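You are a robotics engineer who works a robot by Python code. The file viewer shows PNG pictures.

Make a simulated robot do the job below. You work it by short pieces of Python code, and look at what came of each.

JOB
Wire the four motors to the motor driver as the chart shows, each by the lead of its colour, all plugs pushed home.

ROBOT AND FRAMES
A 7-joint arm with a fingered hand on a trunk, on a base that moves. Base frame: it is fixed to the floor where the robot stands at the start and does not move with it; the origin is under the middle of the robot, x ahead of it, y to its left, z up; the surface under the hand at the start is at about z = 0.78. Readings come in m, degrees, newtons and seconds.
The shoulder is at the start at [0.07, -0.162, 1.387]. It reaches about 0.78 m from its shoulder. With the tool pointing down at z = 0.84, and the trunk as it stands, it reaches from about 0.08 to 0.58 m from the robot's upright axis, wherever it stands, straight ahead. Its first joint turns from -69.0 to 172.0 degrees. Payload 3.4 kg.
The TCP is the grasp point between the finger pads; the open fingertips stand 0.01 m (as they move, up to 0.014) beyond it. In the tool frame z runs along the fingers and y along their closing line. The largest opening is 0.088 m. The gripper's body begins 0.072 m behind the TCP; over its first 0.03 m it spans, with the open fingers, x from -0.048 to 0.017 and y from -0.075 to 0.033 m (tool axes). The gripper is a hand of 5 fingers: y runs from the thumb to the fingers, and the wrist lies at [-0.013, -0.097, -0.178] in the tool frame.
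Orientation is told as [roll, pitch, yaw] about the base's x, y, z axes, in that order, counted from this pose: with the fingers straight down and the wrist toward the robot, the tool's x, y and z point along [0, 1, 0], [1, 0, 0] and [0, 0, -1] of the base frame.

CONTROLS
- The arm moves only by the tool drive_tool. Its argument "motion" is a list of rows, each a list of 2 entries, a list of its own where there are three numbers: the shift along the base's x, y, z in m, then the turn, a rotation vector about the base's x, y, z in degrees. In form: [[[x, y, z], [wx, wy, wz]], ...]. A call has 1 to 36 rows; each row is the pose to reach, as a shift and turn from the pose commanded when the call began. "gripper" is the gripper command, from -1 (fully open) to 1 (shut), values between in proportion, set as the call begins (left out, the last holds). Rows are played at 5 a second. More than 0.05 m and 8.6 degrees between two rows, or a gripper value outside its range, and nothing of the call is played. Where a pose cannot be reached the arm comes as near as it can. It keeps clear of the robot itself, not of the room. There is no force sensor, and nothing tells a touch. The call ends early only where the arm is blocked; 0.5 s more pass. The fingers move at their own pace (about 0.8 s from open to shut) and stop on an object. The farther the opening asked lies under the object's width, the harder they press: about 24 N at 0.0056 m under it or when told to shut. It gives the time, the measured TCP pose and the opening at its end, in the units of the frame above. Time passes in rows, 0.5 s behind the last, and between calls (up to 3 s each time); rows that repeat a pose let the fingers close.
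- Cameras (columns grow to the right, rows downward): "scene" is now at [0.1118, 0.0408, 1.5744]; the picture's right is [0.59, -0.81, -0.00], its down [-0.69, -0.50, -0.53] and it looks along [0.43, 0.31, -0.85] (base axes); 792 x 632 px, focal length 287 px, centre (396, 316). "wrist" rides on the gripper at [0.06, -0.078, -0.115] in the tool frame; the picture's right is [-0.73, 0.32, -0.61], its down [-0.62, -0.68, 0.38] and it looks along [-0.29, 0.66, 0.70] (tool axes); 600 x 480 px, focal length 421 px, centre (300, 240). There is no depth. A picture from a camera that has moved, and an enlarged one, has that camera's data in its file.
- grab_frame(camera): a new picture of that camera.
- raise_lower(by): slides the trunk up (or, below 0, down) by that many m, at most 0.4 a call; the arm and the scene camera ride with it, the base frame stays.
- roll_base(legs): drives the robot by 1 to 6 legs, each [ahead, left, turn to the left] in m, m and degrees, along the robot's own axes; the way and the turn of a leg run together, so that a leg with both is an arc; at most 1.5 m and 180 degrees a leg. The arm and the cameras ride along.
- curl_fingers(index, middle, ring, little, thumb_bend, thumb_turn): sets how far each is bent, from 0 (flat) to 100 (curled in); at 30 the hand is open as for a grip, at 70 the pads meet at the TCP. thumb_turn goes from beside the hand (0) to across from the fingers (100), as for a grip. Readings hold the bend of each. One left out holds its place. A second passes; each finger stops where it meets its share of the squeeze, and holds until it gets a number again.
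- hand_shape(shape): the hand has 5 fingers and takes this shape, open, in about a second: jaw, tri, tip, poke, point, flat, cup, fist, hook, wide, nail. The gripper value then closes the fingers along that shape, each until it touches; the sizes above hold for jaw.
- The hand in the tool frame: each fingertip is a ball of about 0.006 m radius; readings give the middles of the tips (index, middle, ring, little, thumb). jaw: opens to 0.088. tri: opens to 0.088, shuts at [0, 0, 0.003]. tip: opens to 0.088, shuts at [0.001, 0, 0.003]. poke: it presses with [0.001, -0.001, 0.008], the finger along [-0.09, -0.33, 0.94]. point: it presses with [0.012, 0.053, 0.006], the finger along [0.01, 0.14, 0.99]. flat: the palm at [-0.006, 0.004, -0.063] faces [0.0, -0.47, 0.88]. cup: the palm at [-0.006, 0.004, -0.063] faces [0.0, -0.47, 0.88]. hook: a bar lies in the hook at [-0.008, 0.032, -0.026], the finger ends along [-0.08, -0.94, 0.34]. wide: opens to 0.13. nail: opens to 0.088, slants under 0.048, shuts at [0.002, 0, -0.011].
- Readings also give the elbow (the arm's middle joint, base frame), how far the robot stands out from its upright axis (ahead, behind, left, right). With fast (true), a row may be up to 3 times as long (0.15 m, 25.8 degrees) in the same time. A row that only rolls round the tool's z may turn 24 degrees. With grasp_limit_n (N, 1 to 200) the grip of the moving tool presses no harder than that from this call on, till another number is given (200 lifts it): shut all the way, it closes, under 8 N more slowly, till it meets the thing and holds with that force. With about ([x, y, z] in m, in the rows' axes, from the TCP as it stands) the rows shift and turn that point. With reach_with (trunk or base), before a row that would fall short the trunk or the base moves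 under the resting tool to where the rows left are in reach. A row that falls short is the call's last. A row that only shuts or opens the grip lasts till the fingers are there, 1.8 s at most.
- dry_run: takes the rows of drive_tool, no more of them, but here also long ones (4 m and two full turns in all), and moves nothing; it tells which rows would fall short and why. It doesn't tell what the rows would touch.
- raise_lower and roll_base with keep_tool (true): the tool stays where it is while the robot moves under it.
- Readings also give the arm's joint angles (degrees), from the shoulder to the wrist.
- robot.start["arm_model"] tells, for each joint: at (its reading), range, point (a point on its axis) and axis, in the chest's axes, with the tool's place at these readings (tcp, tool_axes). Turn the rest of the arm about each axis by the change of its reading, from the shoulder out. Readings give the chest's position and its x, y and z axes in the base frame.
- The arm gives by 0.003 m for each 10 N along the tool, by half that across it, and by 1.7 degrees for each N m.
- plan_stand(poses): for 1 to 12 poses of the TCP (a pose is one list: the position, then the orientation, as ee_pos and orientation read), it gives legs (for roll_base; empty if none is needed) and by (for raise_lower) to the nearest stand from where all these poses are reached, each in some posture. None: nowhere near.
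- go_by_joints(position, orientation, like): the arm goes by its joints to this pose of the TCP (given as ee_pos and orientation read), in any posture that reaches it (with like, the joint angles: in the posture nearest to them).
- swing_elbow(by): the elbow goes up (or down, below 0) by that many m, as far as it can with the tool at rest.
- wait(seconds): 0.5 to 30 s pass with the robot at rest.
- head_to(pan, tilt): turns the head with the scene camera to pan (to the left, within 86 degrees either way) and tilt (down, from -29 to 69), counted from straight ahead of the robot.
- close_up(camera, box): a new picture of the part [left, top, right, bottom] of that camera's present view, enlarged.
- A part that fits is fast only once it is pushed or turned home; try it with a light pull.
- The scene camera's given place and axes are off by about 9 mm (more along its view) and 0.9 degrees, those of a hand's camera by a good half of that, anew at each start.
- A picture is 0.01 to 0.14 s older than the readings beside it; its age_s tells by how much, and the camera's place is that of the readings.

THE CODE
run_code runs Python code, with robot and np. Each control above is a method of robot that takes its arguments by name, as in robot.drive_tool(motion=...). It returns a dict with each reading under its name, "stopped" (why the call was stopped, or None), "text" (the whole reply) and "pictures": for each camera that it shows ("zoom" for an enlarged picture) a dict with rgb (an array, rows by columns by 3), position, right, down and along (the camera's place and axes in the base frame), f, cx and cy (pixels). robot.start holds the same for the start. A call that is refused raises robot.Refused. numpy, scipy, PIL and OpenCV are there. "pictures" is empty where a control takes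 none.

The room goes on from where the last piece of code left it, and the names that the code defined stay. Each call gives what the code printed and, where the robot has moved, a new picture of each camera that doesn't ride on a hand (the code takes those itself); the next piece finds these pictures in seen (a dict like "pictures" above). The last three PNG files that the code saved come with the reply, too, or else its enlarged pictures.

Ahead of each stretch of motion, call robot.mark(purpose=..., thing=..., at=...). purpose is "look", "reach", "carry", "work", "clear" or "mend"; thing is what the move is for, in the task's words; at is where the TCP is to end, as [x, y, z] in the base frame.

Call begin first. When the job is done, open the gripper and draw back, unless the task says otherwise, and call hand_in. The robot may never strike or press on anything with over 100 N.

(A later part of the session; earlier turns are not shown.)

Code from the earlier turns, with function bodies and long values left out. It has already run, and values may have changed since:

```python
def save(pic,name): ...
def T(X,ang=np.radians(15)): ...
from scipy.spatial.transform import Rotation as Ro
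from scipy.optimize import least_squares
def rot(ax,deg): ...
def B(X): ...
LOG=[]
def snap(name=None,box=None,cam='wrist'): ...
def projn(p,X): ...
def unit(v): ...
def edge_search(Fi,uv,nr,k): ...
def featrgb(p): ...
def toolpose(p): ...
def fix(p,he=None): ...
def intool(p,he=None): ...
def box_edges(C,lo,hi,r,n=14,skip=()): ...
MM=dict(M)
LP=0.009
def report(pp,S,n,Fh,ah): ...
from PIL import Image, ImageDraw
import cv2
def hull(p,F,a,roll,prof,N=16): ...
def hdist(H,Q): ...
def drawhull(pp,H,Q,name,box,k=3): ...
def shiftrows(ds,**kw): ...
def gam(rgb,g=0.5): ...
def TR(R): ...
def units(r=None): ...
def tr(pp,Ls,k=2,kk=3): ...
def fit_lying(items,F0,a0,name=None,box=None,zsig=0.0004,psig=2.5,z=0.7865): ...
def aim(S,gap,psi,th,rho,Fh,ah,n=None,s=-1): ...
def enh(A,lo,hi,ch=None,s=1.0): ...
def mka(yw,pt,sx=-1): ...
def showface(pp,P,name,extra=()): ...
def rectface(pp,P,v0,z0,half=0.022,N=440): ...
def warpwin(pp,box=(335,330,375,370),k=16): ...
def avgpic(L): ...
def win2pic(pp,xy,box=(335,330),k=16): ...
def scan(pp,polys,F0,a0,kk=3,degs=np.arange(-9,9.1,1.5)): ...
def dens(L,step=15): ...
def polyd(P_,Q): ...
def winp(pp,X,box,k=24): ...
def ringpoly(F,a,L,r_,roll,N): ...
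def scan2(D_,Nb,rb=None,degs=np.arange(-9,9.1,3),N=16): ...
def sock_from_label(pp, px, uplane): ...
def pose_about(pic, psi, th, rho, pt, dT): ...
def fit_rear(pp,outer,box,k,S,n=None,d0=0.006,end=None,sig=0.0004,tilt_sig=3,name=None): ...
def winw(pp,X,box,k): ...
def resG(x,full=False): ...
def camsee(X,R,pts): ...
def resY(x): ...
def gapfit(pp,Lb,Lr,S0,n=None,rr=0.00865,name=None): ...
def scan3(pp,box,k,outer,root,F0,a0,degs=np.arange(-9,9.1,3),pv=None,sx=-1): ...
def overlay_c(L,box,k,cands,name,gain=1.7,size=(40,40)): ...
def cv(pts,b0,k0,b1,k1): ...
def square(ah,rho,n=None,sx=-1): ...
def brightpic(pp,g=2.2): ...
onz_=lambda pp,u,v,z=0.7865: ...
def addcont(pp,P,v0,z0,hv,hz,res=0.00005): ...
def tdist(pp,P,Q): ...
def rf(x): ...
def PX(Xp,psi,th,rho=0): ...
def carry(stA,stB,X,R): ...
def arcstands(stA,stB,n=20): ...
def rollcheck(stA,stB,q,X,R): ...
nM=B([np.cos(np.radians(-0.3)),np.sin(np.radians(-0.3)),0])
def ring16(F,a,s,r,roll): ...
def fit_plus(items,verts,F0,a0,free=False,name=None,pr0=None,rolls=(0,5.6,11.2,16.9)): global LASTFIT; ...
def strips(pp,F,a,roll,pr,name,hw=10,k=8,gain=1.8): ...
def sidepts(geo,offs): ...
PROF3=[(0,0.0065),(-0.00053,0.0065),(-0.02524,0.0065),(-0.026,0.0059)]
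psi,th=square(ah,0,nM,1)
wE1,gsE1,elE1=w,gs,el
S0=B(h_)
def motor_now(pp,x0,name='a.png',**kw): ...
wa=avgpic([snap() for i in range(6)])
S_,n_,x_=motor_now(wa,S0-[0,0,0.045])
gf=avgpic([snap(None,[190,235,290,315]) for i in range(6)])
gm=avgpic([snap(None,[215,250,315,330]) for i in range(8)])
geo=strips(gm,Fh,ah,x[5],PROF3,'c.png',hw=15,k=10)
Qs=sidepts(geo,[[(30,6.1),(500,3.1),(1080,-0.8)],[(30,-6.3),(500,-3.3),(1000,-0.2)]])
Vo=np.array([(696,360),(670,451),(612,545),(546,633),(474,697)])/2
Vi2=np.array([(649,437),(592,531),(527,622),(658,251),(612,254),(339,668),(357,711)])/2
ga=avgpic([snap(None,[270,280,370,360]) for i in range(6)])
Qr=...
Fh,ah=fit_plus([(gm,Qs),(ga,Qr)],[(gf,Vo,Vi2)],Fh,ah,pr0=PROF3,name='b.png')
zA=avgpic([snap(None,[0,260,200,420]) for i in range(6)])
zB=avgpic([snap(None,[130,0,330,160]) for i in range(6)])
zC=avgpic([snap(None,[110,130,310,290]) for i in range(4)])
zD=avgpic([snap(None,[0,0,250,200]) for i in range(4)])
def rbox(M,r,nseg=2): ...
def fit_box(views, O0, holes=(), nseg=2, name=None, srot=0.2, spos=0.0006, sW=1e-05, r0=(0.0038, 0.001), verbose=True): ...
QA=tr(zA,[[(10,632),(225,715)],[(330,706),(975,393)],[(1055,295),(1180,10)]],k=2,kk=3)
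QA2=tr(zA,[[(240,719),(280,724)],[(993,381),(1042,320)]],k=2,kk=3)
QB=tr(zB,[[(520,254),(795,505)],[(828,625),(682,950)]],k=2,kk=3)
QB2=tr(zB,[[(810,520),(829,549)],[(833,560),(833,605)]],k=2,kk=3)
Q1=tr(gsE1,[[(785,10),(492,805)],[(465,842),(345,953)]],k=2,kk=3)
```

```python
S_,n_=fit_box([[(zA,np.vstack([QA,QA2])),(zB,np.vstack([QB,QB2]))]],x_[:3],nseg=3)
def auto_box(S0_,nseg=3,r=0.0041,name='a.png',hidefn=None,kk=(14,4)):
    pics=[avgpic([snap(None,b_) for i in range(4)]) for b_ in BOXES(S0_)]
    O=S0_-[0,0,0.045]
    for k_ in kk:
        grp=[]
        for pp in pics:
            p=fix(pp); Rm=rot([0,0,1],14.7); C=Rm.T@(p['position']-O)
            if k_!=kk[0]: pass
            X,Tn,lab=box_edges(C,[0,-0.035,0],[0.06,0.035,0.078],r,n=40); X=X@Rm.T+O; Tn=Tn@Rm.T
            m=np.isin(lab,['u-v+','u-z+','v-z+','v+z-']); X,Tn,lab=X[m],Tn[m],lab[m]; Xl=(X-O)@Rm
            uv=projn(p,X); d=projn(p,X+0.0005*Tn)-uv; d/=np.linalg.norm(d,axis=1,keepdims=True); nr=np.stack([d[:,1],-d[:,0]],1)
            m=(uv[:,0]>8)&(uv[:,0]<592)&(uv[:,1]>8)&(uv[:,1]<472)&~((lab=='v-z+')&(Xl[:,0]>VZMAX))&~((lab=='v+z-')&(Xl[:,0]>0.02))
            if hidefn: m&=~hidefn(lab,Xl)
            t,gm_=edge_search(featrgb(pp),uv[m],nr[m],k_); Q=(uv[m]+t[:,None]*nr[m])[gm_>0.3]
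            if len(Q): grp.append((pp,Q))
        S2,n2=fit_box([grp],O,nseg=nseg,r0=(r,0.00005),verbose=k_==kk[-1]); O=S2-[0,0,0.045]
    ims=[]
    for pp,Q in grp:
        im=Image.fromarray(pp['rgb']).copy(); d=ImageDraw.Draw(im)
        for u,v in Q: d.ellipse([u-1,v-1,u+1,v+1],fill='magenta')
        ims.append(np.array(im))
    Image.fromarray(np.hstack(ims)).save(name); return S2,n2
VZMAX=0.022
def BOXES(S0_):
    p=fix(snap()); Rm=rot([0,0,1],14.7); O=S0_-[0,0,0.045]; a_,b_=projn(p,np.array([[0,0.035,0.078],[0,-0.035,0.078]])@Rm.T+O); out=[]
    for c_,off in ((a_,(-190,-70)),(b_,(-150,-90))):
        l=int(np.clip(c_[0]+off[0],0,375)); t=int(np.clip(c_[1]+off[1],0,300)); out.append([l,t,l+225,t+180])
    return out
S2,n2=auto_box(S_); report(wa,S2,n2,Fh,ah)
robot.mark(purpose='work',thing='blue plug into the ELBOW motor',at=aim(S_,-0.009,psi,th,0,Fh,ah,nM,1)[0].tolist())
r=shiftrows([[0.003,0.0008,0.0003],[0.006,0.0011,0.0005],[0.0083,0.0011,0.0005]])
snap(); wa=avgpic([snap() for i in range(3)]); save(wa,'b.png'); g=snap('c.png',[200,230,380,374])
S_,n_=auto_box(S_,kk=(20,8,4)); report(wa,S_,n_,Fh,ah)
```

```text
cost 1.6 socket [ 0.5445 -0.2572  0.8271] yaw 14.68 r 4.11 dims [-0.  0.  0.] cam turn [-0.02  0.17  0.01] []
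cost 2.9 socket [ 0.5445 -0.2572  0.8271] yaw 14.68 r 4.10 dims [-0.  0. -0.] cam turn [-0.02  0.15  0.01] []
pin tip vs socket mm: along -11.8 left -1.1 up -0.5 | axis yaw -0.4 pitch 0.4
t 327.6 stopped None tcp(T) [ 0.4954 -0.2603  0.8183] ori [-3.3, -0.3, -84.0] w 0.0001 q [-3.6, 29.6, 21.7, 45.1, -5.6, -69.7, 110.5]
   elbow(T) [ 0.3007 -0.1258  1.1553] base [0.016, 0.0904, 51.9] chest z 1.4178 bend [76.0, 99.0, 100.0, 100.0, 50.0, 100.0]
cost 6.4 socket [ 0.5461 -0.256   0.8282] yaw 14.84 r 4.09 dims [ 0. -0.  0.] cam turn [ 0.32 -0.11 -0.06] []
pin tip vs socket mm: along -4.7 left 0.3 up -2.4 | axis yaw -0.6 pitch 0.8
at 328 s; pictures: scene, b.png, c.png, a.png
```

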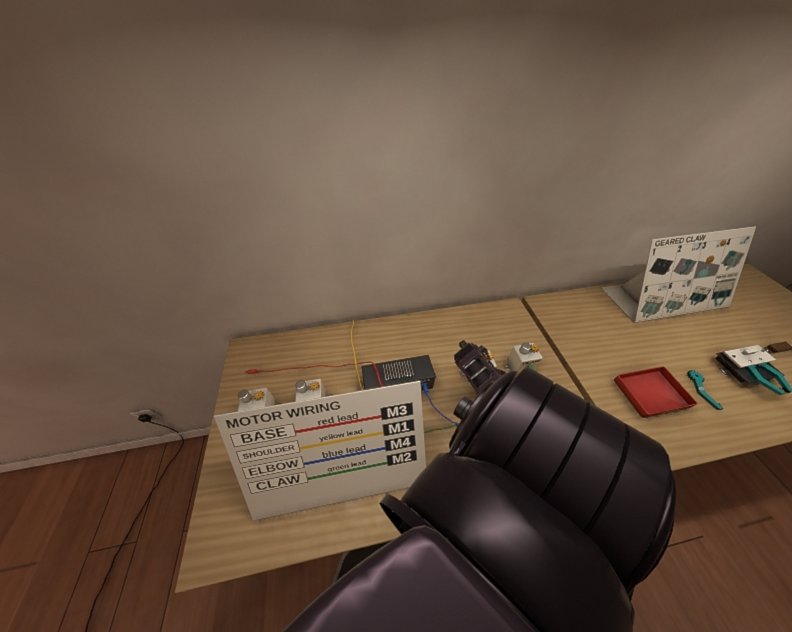

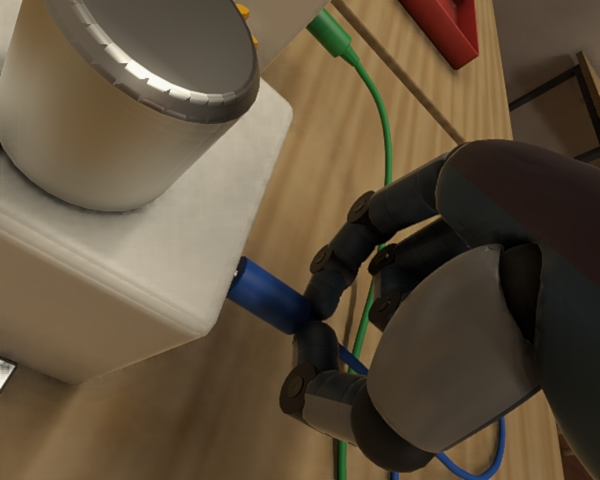

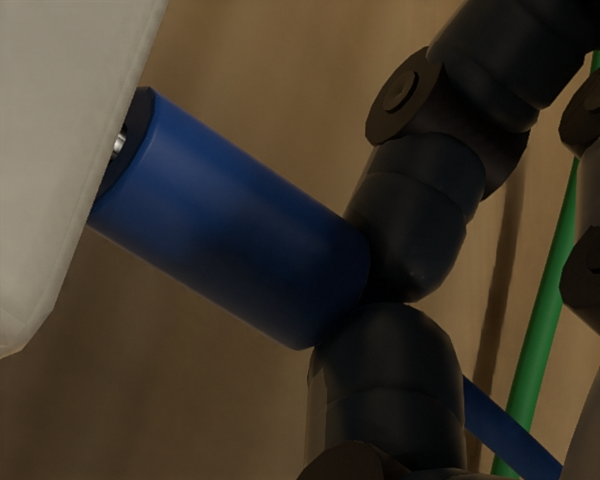

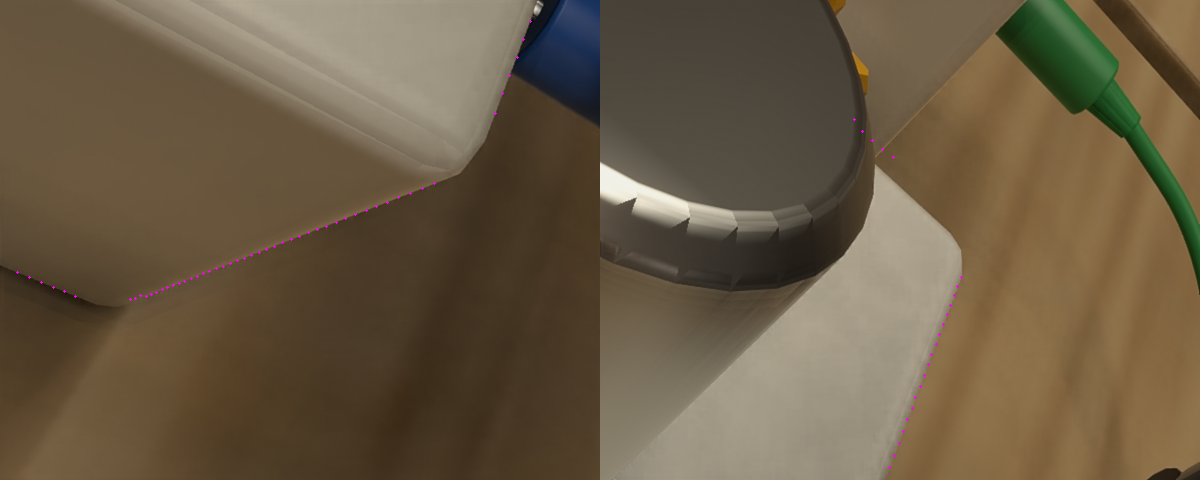

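```python
zA=avgpic(LOG[-8:-4]); zB=avgpic(LOG[-4:])
QA=tr(zA,[[(5,268),(85,300)],[(135,298),(450,178)],[(492,118),(508,80)]],k=1,kk=3); QA2=tr(zA,[[(465,168),(487,142)]],k=1,kk=3)
QB=tr(zB,[[(280,168),(345,226)],[(358,290),(290,465)]],k=1,kk=3); QB2=tr(zB,[[(351,234),(359,247)],[(361,253),(361,272)]],k=1,kk=3)
for rr_ in ((0.0041,0.00005),(0.0041,0.001)):
    S_,n_=fit_box([[(zA,np.vstack([QA,QA2])),(zB,np.vstack([QB,QB2]))]],B([0.5445,-0.2572,0.7821]),nseg=3,name='a.png',r0=rr_); report(wa,S_,n_,Fh,ah)
gm=avgpic([snap(None,[215,250,315,330]) for i in range(8)]); x,pr=LASTFIT
geo=strips(gm,Fh,ah,x[5],PROF3,'c.png',hw=15,k=10)
```

```text
cost 3.2 socket [ 0.5453 -0.2567  0.8261] yaw 14.71 r 4.10 dims [-0.  0.  0.] cam turn [-0.03  0.24 -0.  ] []
pin tip vs socket mm: along -3.9 left 0.9 up -0.3 | axis yaw -0.4 pitch 0.4
cost 3.2 socket [ 0.5453 -0.2567  0.8261] yaw 14.71 r 4.11 dims [-0.  0.  0.] cam turn [-0.03  0.24 -0.01] []
pin tip vs socket mm: along -3.9 left 0.9 up -0.3 | axis yaw -0.4 pitch 0.4
at 328 s; pictures: a.png, c.png
```

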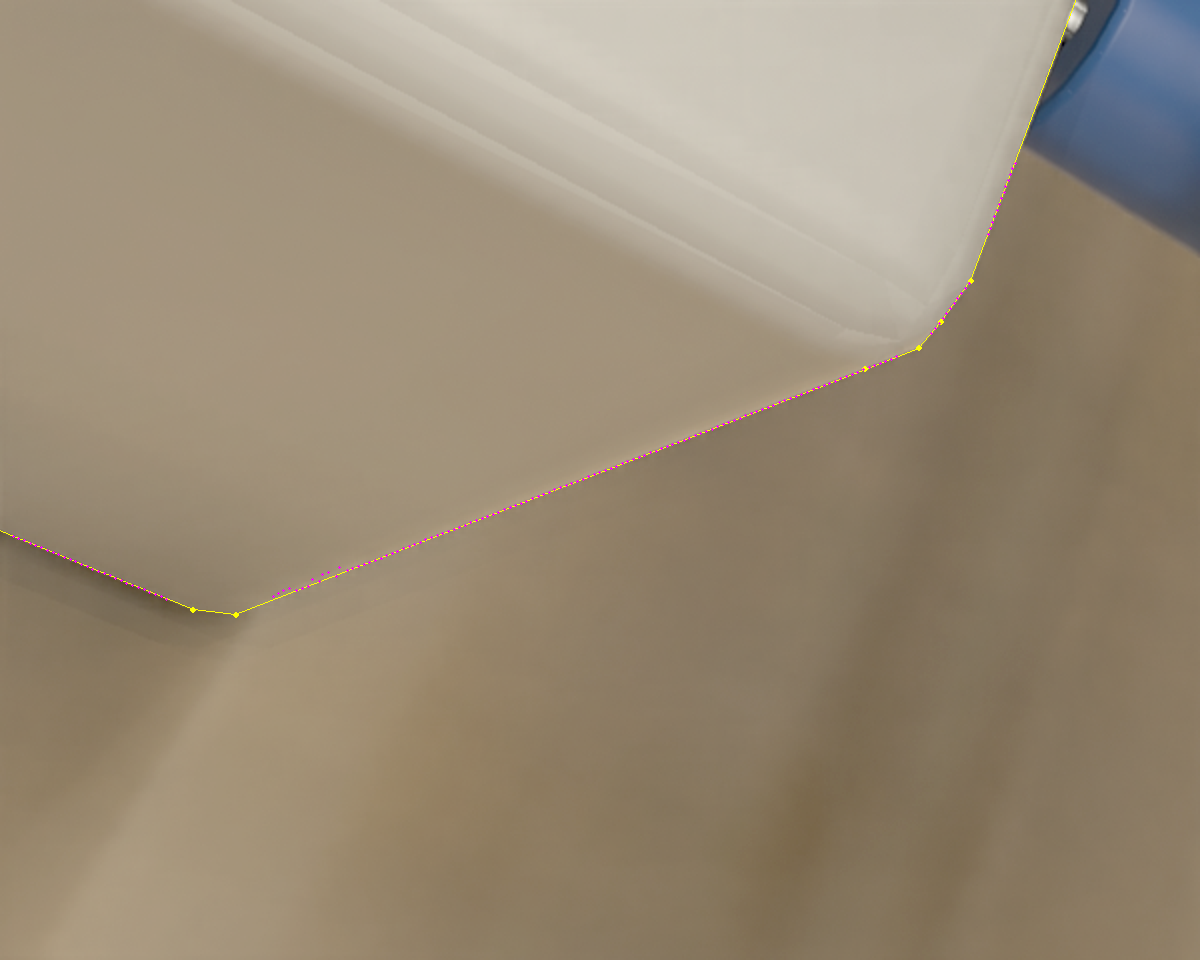

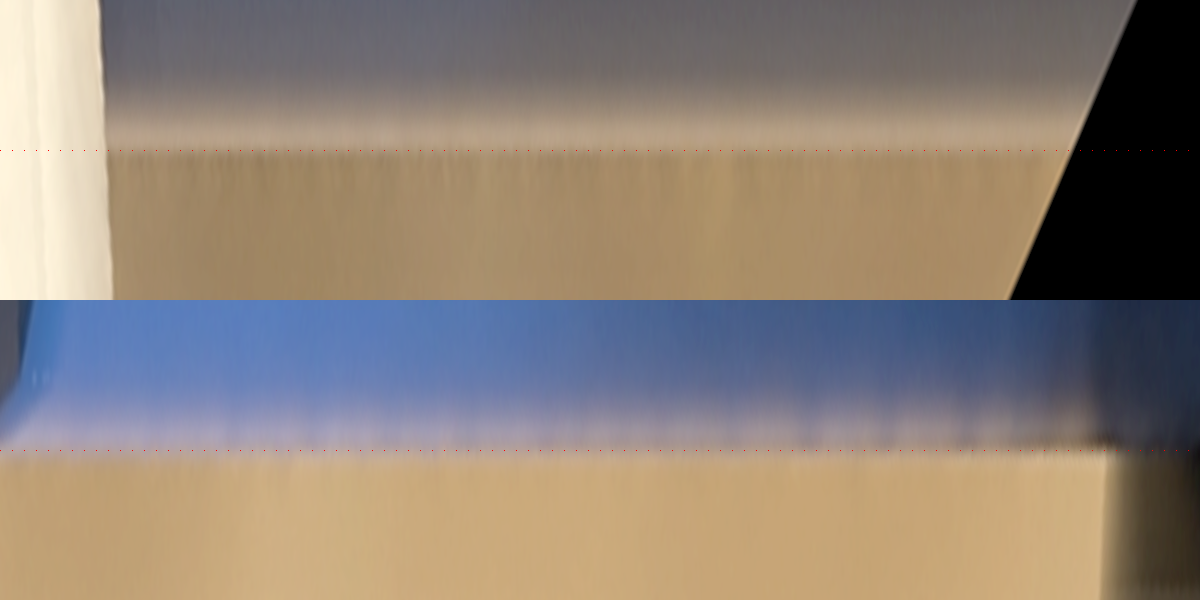

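```python
REF=np.array(robot.grab_frame(camera='scene')['pictures']['scene']['position']); X_free=T(toolpose(wa)[0]); S_free,n_free=S_,n_
r=shiftrows([[0.0012,-0.0008,0.0003],[0.0032,-0.0008,0.0003],[0.0053,-0.0008,0.0003],[0.0074,-0.0008,0.0003]]); print(units(r))
snap(); wa=avgpic([snap() for i in range(3)]); save(wa,'b.png'); g=snap('c.png',[200,230,380,374])
bxs=BOXES(S_); zA,zB=[avgpic([snap(None,b_) for i in range(4)]) for b_ in bxs]; Image.fromarray(np.hstack([zA['rgb'],zB['rgb']])).save('a.png'); report(wa,S_,n_,Fh,ah)
```

```text
t 328.7 stopped None tcp(T) [ 0.503  -0.2619  0.8184] ori [-3.5, -0.3, -84.0] w 0.0001 q [-1.4, 30.5, 21.3, 41.7, -5.8, -68.5, 110.1]
   elbow(T) [ 0.3102 -0.122   1.1571] base [0.0159, 0.0904, 51.9] chest z 1.4189 bend [76.0, 99.0, 100.0, 100.0, 50.0, 100.0]
[-1.   0.1  0.1]
pin tip vs socket mm: along 2.2 left -1.5 up -0.3 | axis yaw -0.5 pitch 0.3
at 329 s; pictures: scene, b.png, c.png, a.png
```

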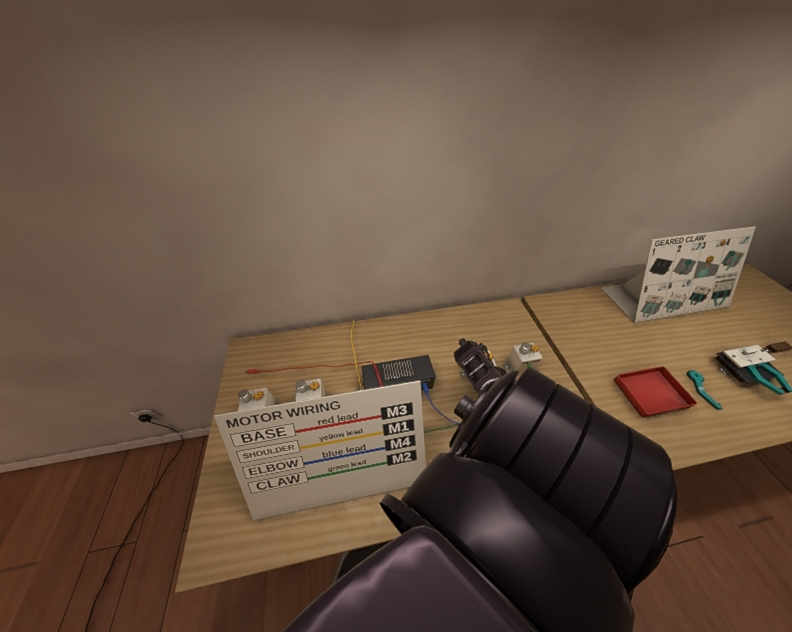

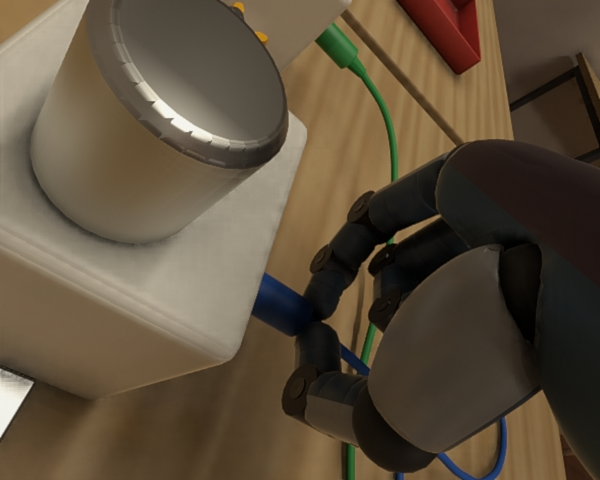

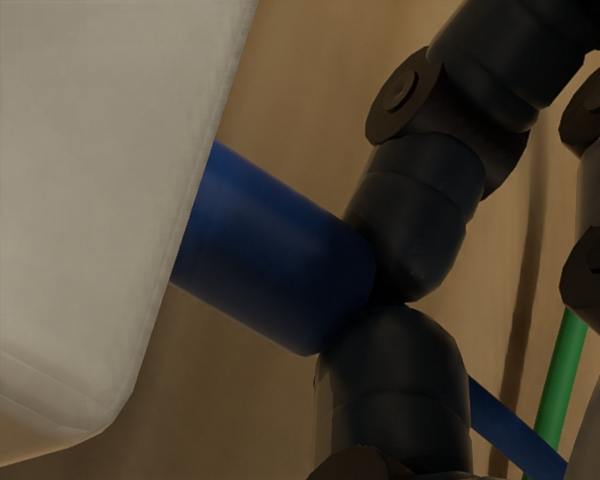

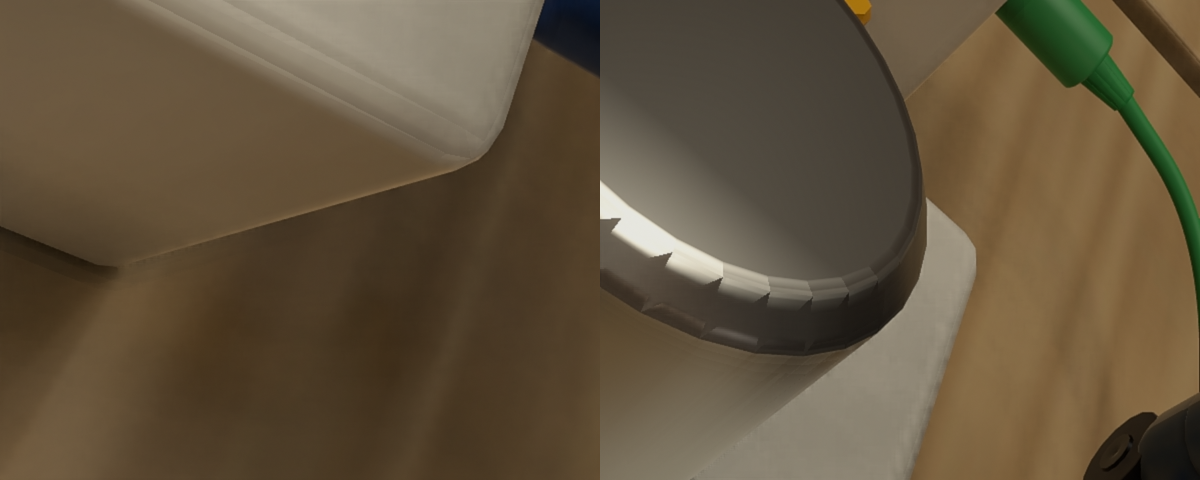

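```python
QA=tr(zA,[[(5,228),(85,260)],[(135,263),(450,172)],[(506,120),(530,48)]],k=1,kk=3); QA2=tr(zA,[[(484,154),(501,131)]],k=1,kk=3)
QB=tr(zB,[[(329,198),(362,229)],[(374,276),(315,468)]],k=1,kk=3); QB2=tr(zB,[[(367,235),(373,245)],[(376,250),(376,266)]],k=1,kk=3)
S_,n_=fit_box([[(zA,np.vstack([QA,QA2])),(zB,np.vstack([QB,QB2]))]],B([0.5445,-0.2572,0.7821]),nseg=3,name='a.png',r0=(0.0041,0.00005)); report(wa,S_,n_,Fh,ah)
ga=avgpic([snap(None,[240,260,340,340]) for i in range(10)]); x,pr=LASTFIT
ga2=dict(ga); ga2['rgb']=np.clip(ga['rgb']*2.2,0,255).astype(np.uint8); drawhull(ga2,hull(intool(ga),Fh,ah,x[5],PROF3),np.zeros((0,2)),'c.png',[0,0,600,480],k=2)
```

```text
cost 2.1 socket [ 0.5451 -0.2572  0.8256] yaw 14.68 r 4.10 dims [-0.  0.  0.] cam turn [-0.09  0.15  0.01] []
pin tip vs socket mm: along 2.4 left -1.0 up 0.2 | axis yaw -0.5 pitch 0.4
at 329 s; pictures: a.png, c.png
```

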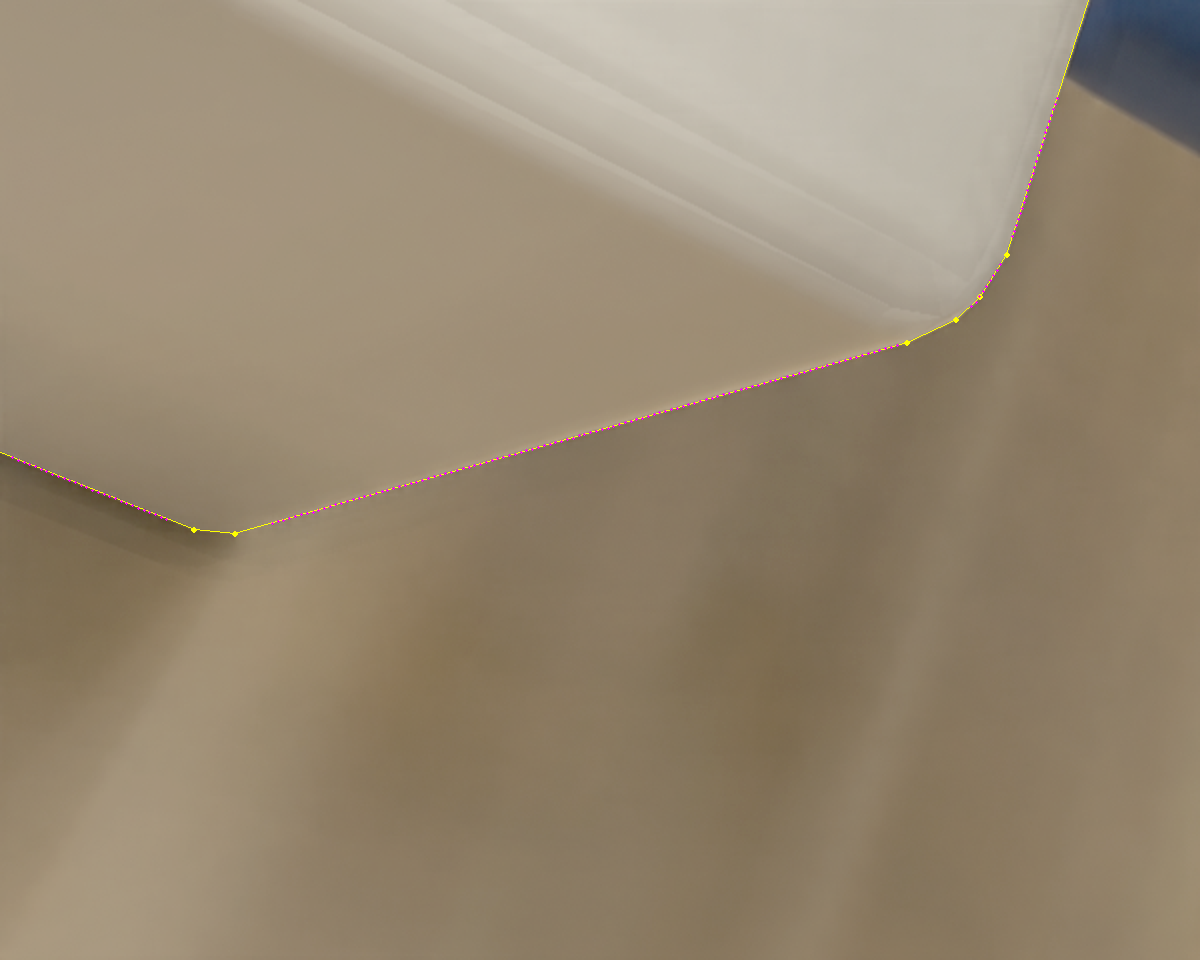

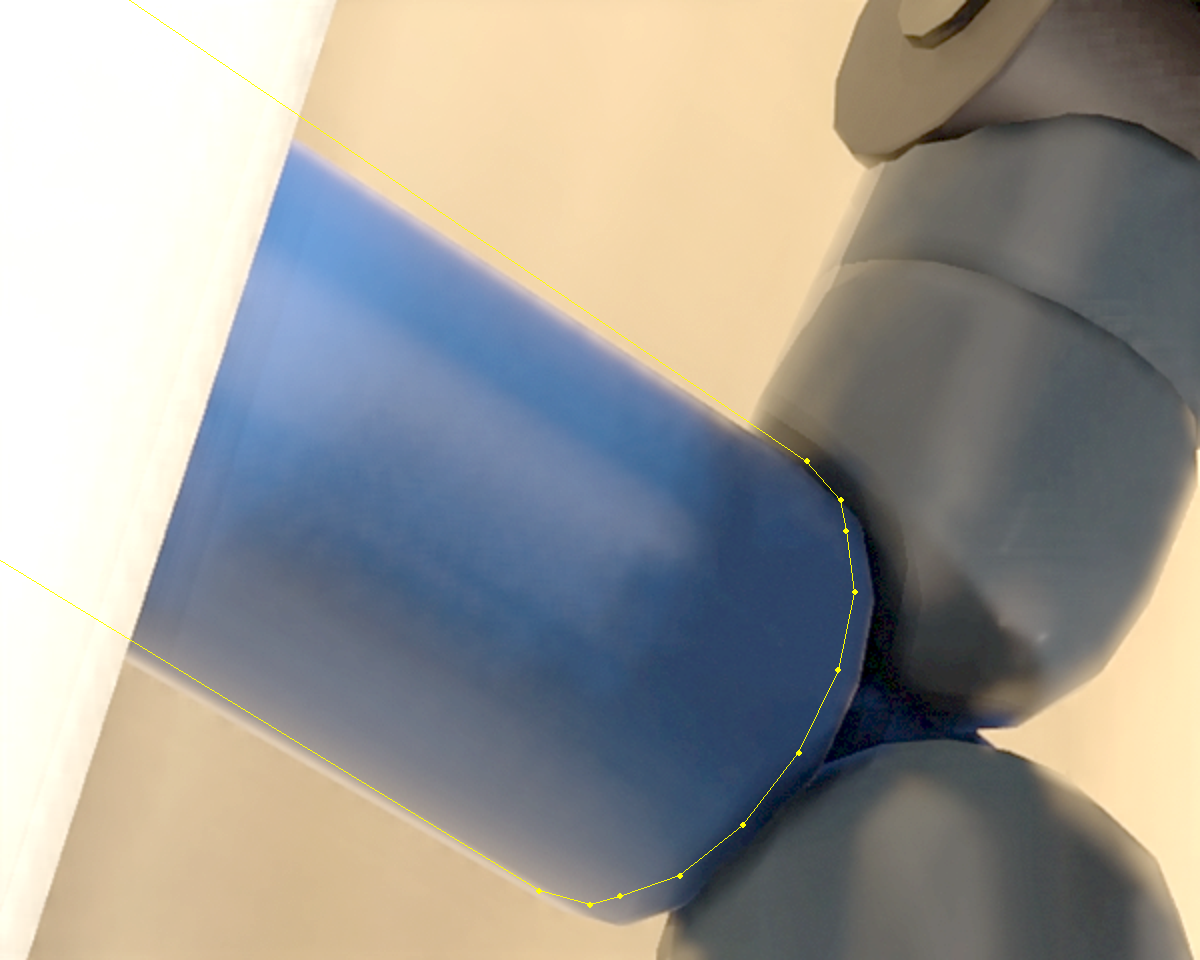

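```python
def fit_in(pp,Q,S,n,d0=0.002,sig=0.0004,tilt_sig=3,roll=None,name=None,gain=2.2):
    l_=np.cross([0,0,1],n); z_=np.array([0,0,1.]); Xt,Rt=toolpose(pp); p=intool(pp); out=[]
    def mk(x):
        a=unit(n+x[3]*l_+x[4]*z_); F=S+x[0]*n+x[1]*l_+x[2]*z_-LP*a; return Rt.T@(F-Xt),Rt.T@a
    def res(x):
        F,a=mk(x); e=hdist(hull(p,F,a,x[5],PROF3),Q)*1400/p['f']
        return np.r_[np.sign(e)*np.sqrt(np.log1p((e/0.5)**2))*np.sqrt(30/len(e)),x[1:3]/sig,np.degrees(x[3:5])/tilt_sig]
    for r1 in (np.radians([0,5.6,11.2,16.9]) if roll is None else [roll]):
        s=least_squares(res,[d0,0,0,0,0,r1],x_scale=[1e-3]*3+[0.02,0.02,0.05]); out.append((s.cost,s.x))
    out.sort(key=lambda o:o[0]); c_,x=out[0]; F,a=mk(x)
    print('cost %.1f'%c_,'depth/left/up',(x[:3]*1e3).round(1),'yaw/pitch',np.degrees(x[3:5]).round(1),'rear in hand',((F-0.026*a)*1e3).round(1),'roll %.1f'%np.degrees(x[5]))
    if name:
        q=dict(pp); q['rgb']=np.clip(pp['rgb']*gain,0,255).astype(np.uint8); drawhull(q,hull(p,F,a,x[5],PROF3),Q,name,[0,0,600,480],k=2)
    return F,a,x
Q=np.vstack([dens(np.array(L)/2,step=4) for L in [[(296,140),(745,425)],[(130,657),(570,910)]]]+[tr(ga,[[(780,450),(825,482)],[(862,530),(873,592)],[(872,605),(861,675)],[(856,690),(828,756)],[(575,911),(615,924)],[(628,923),(664,914)]],k=2,kk=2)])
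print('before',((Fh-0.026*ah)*1e3).round(1),np.degrees(LASTFIT[0][5]))
F1,a1,xi=fit_in(ga,Q,S_,n_,roll=LASTFIT[0][5],name='c.png')
_=fit_in(ga,Q,S_,n_,roll=LASTFIT[0][5],sig=0.01)
```

```text
before [ 9.7 -6.  -8.1] 2.3464798122331785
cost 4.1 depth/left/up [ 1.9 -0.  -0.1] yaw/pitch [ 0.5 -0.7] rear in hand [ 9.  -6.2 -8.4] roll -5.2
cost 3.0 depth/left/up [ 1.2 -1.  -1.5] yaw/pitch [-0.2 -1.9] rear in hand [ 8.5 -5.6 -7.6] roll 3.5
at 329 s; pictures: c.png
```

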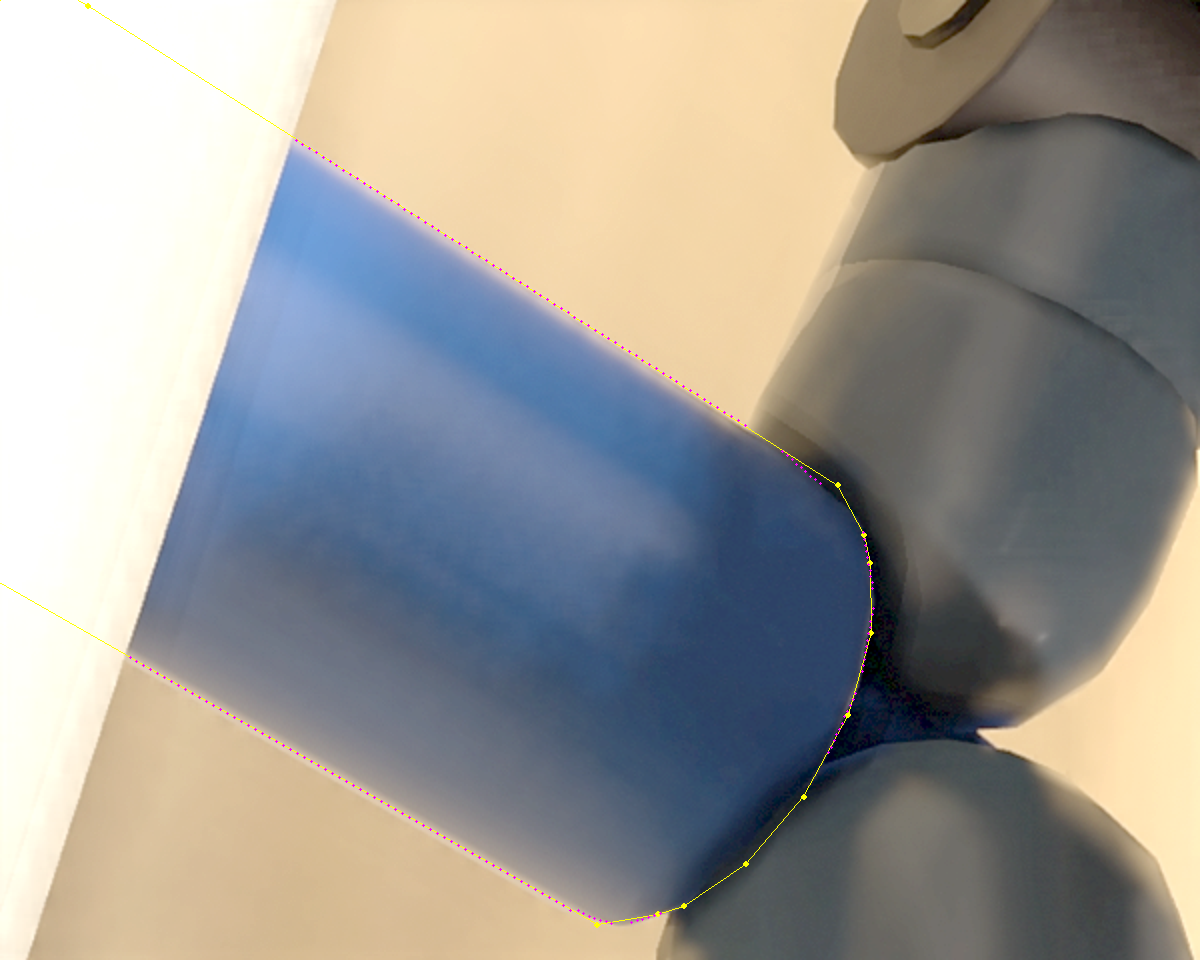

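```python
r=shiftrows([[0.0017,0.0002,-0.0001],[0.0034,0.0003,-0.0002],[0.005,0.0003,-0.0002]]); print(units(r))
def look_in(S,names=('a.png','b.png','c.png')):
    global wa,zA,zB,ga
    snap(); wa=avgpic([snap() for i in range(3)]); save(wa,names[1])
    zA,zB=[avgpic([snap(None,b_) for i in range(4)]) for b_ in BOXES(S)]; Image.fromarray(np.hstack([zA['rgb'],zB['rgb']])).save(names[0])
    ga=avgpic([snap(None,[250,265,350,345]) for i in range(10)]); q=dict(ga); q['rgb']=np.clip(ga['rgb']*2.2,0,255).astype(np.uint8); drawhull(q,hull(intool(ga),F1,a1,xi[5],PROF3),np.zeros((0,2)),names[2],[0,0,600,480],k=2)
    print('tips',(ga['tips'][[0,4]]*1e3).round(1).tolist())
look_in(S_); report(wa,S_,n_,F1,a1)
```

```text
t 329.8 stopped None tcp(T) [ 0.5048 -0.2608  0.8172] ori [-3.6, -0.3, -84.0] w 0.0001 q [0.6, 30.9, 20.7, 38.5, -6.2, -67.2, 110.0]
   elbow(T) [ 0.3189 -0.1174  1.1575] base [0.0159, 0.0904, 51.9] chest z 1.4189 bend [76.0, 99.0, 100.0, 100.0, 50.0, 100.0]
[-2.   0.4  0.2]
tips [[3.0, 3.5, -8.3], [-0.3, -10.7, -10.6]]
pin tip vs socket mm: along 4.8 left 1.2 up -0.6 | axis yaw 0.5 pitch -0.8
at 330 s; pictures: scene, b.png, a.png, c.png
```

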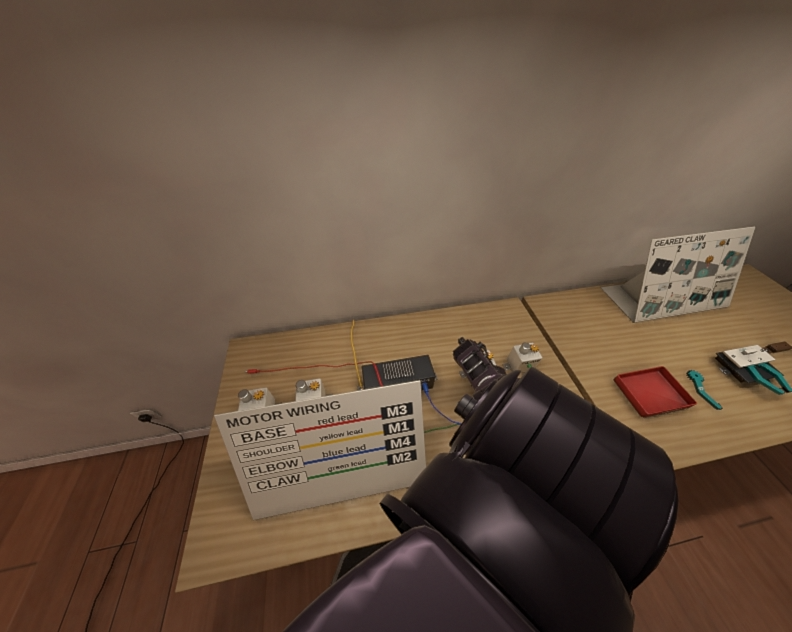

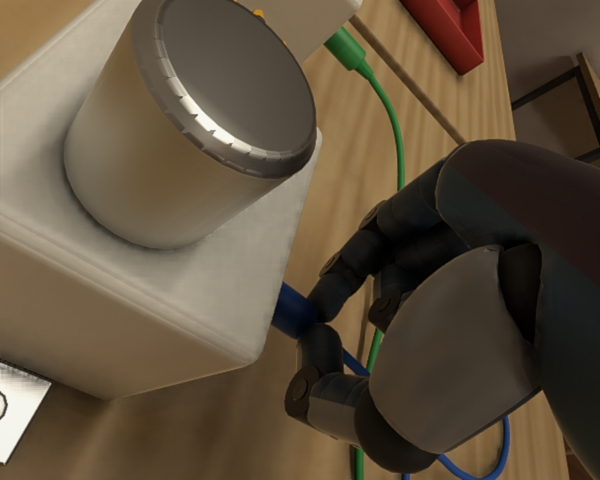

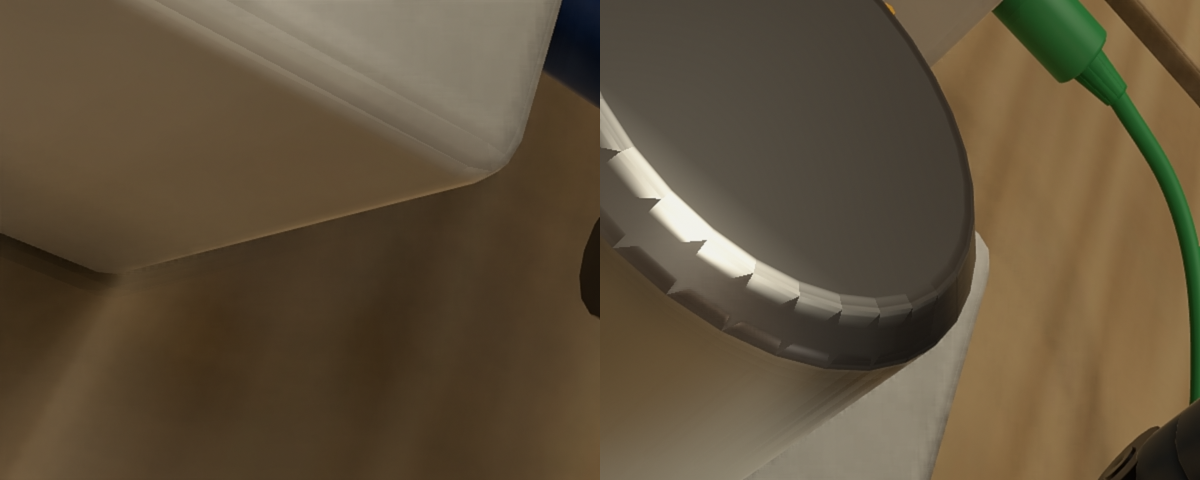

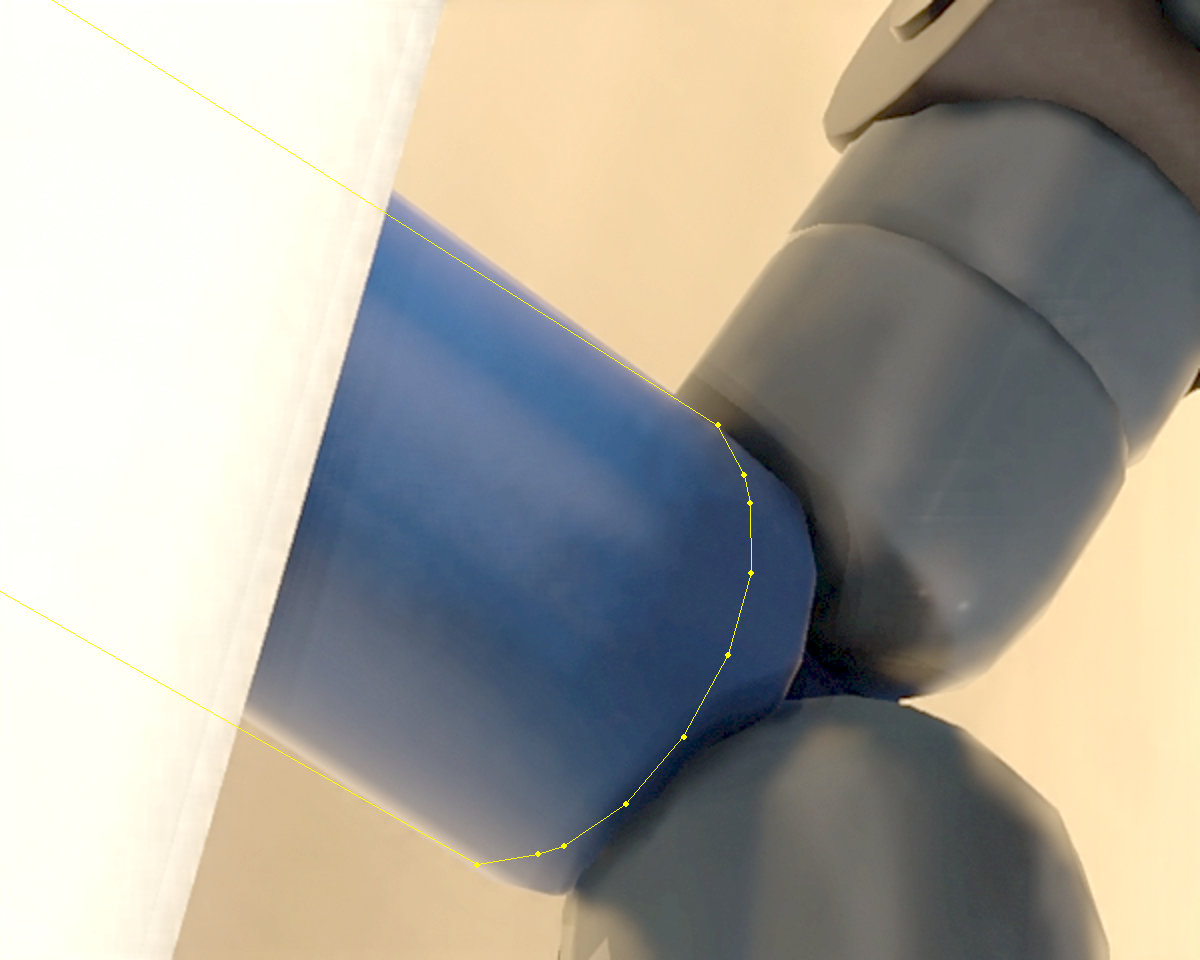

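```python
QA=tr(zA,[[(5,235),(85,268)],[(140,268),(468,185)],[(526,128),(542,78)]],k=1,kk=3); QA2=tr(zA,[[(506,164),(520,143)]],k=1,kk=3)
QB=tr(zB,[[(386,282),(333,468)]],k=1,kk=3); QB2=tr(zB,[[(379,237),(387,249)],[(389,254),(389,272)]],k=1,kk=3)
S_,n_=fit_box([[(zA,np.vstack([QA,QA2])),(zB,np.vstack([QB,QB2]))]],B([0.5445,-0.2572,0.7821]),nseg=3,name='a.png',r0=(0.0041,0.00005)); report(wa,S_,n_,F1,a1)
Q=np.vstack([dens(np.array(L)/2,step=4) for L in [[(397,192),(672,390)],[(244,722),(490,873)]]]+[tr(ga,[[(735,437),(785,482)],[(803,510),(816,570)],[(815,585),(804,650)],[(800,664),(786,696)],[(505,881),(555,895)]],k=2,kk=2)])
F1,a1,xi=fit_in(ga,Q,S_,n_,name='c.png')
_=fit_in(ga,Q,S_,n_,sig=0.01)
```

```text
cost 6.0 socket [ 0.5441 -0.257   0.8266] yaw 14.76 r 4.10 dims [-0.  0. -0.] cam turn [-0.04  0.14 -0.03] []
pin tip vs socket mm: along 5.8 left 1.0 up -1.6 | axis yaw 0.4 pitch -0.8
cost 6.9 depth/left/up [ 3.7  0.2 -0.1] yaw/pitch [-0.7  2.1] rear in hand [ 7.  -5.7 -8.1] roll 4.2
cost 6.6 depth/left/up [3.7 0.5 0.2] yaw/pitch [-0.3  2.5] rear in hand [ 7.1 -5.7 -8.1] roll 4.2
at 330 s; pictures: a.png, c.png
```

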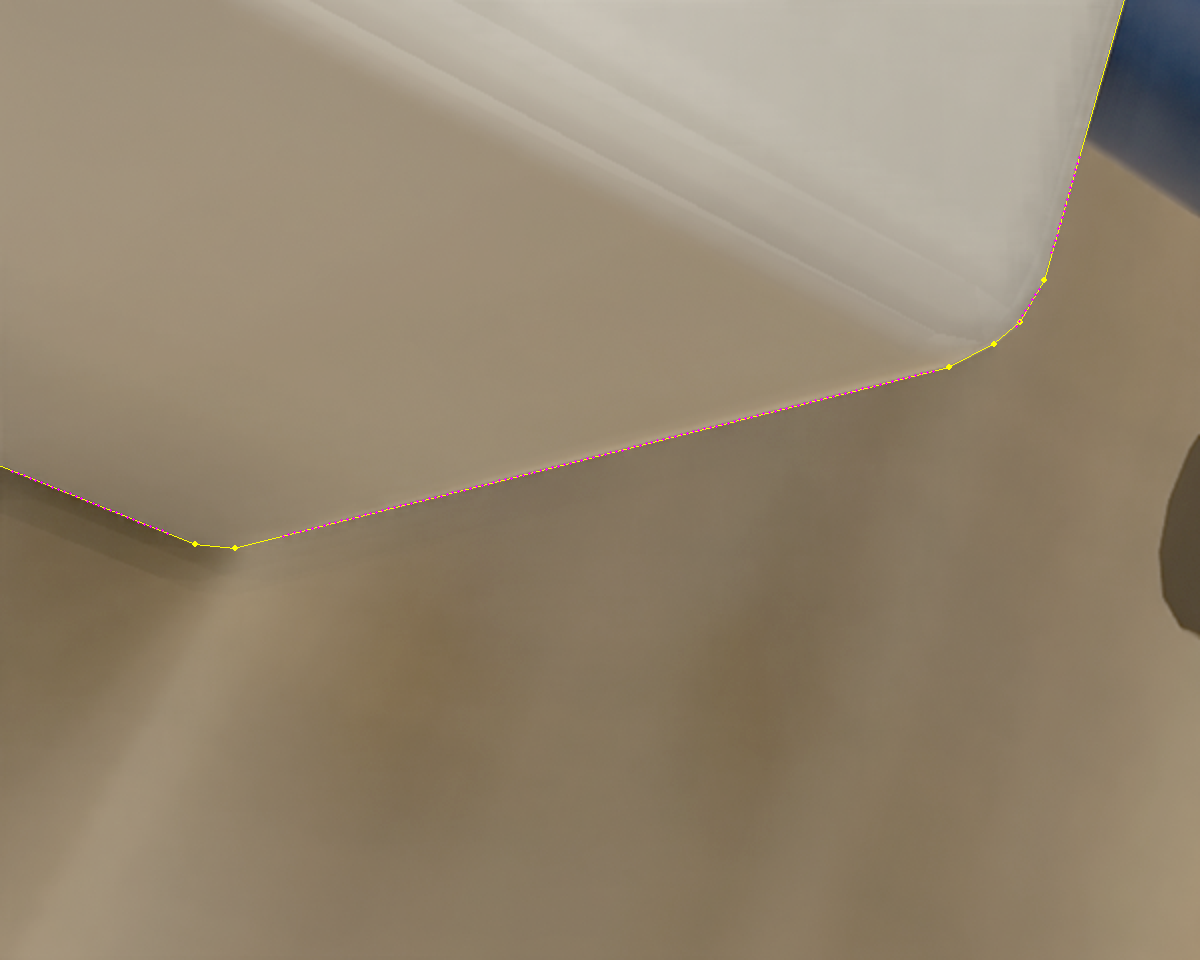

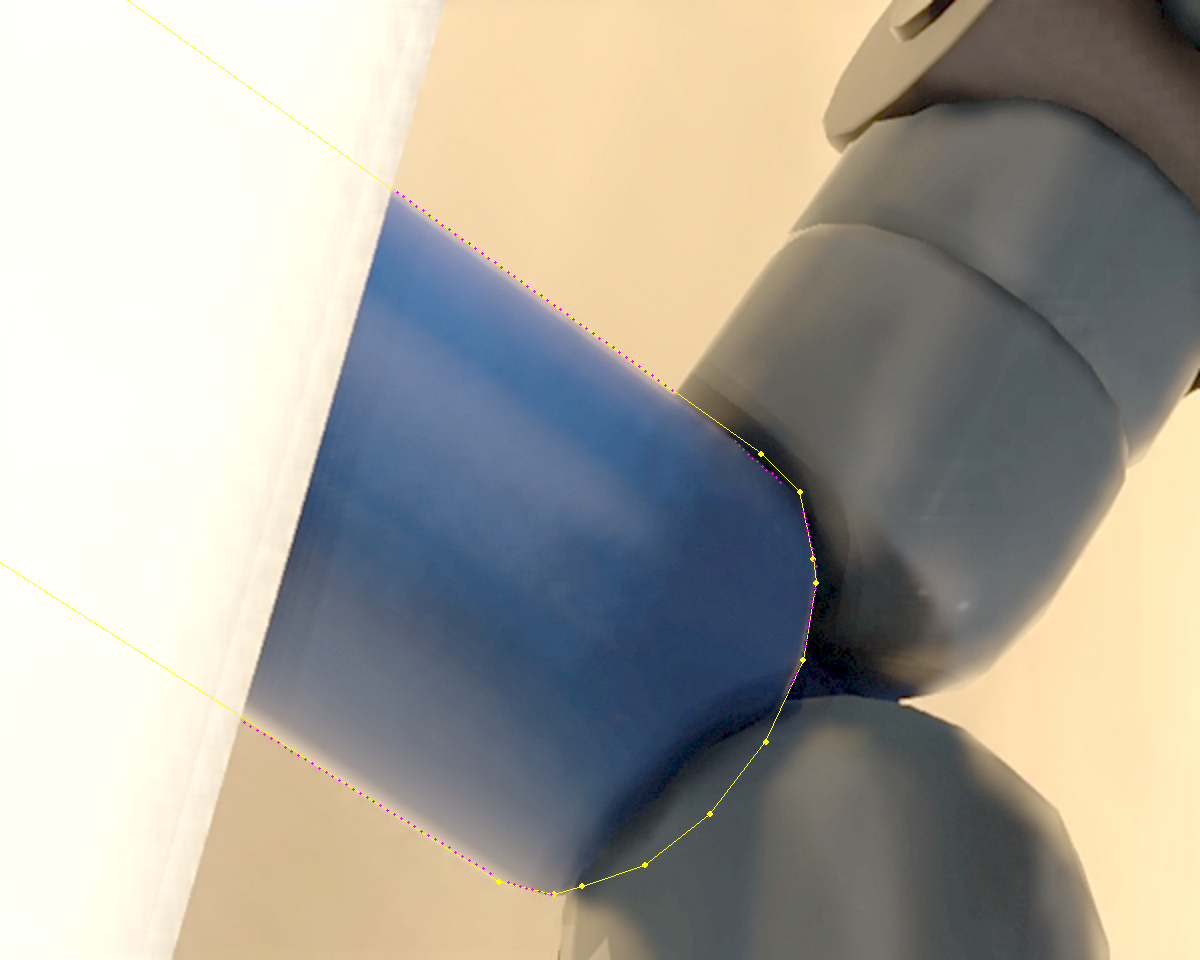

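```python
r=shiftrows([[0.001,-0.0004,0.001],[0.003,-0.0005,0.0013],[0.005,-0.0005,0.0013],[0.0065,-0.0005,0.0013],[0.008,-0.0005,0.0013]]); print(units(r))
look_in(S_); report(wa,S_,n_,F1,a1)
```

```text
t 331.2 stopped None tcp(T) [ 0.5094 -0.2621  0.818 ] ori [-3.8, -0.3, -84.1] w 0.0001 q [2.7, 31.7, 20.3, 35.3, -6.5, -66.2, 109.5]
   elbow(T) [ 0.3306 -0.1152  1.1621] base [0.0159, 0.0904, 51.9] chest z 1.4181 bend [75.0, 99.0, 100.0, 100.0, 50.0, 100.0]
[-3.2  0.1  0.3]
tips [[5.3, 4.2, -9.3], [1.3, -10.7, -11.2]]
pin tip vs socket mm: along 8.4 left -0.6 up 0.5 | axis yaw -0.7 pitch 1.8
at 331 s; pictures: scene, b.png, a.png, c.png
```

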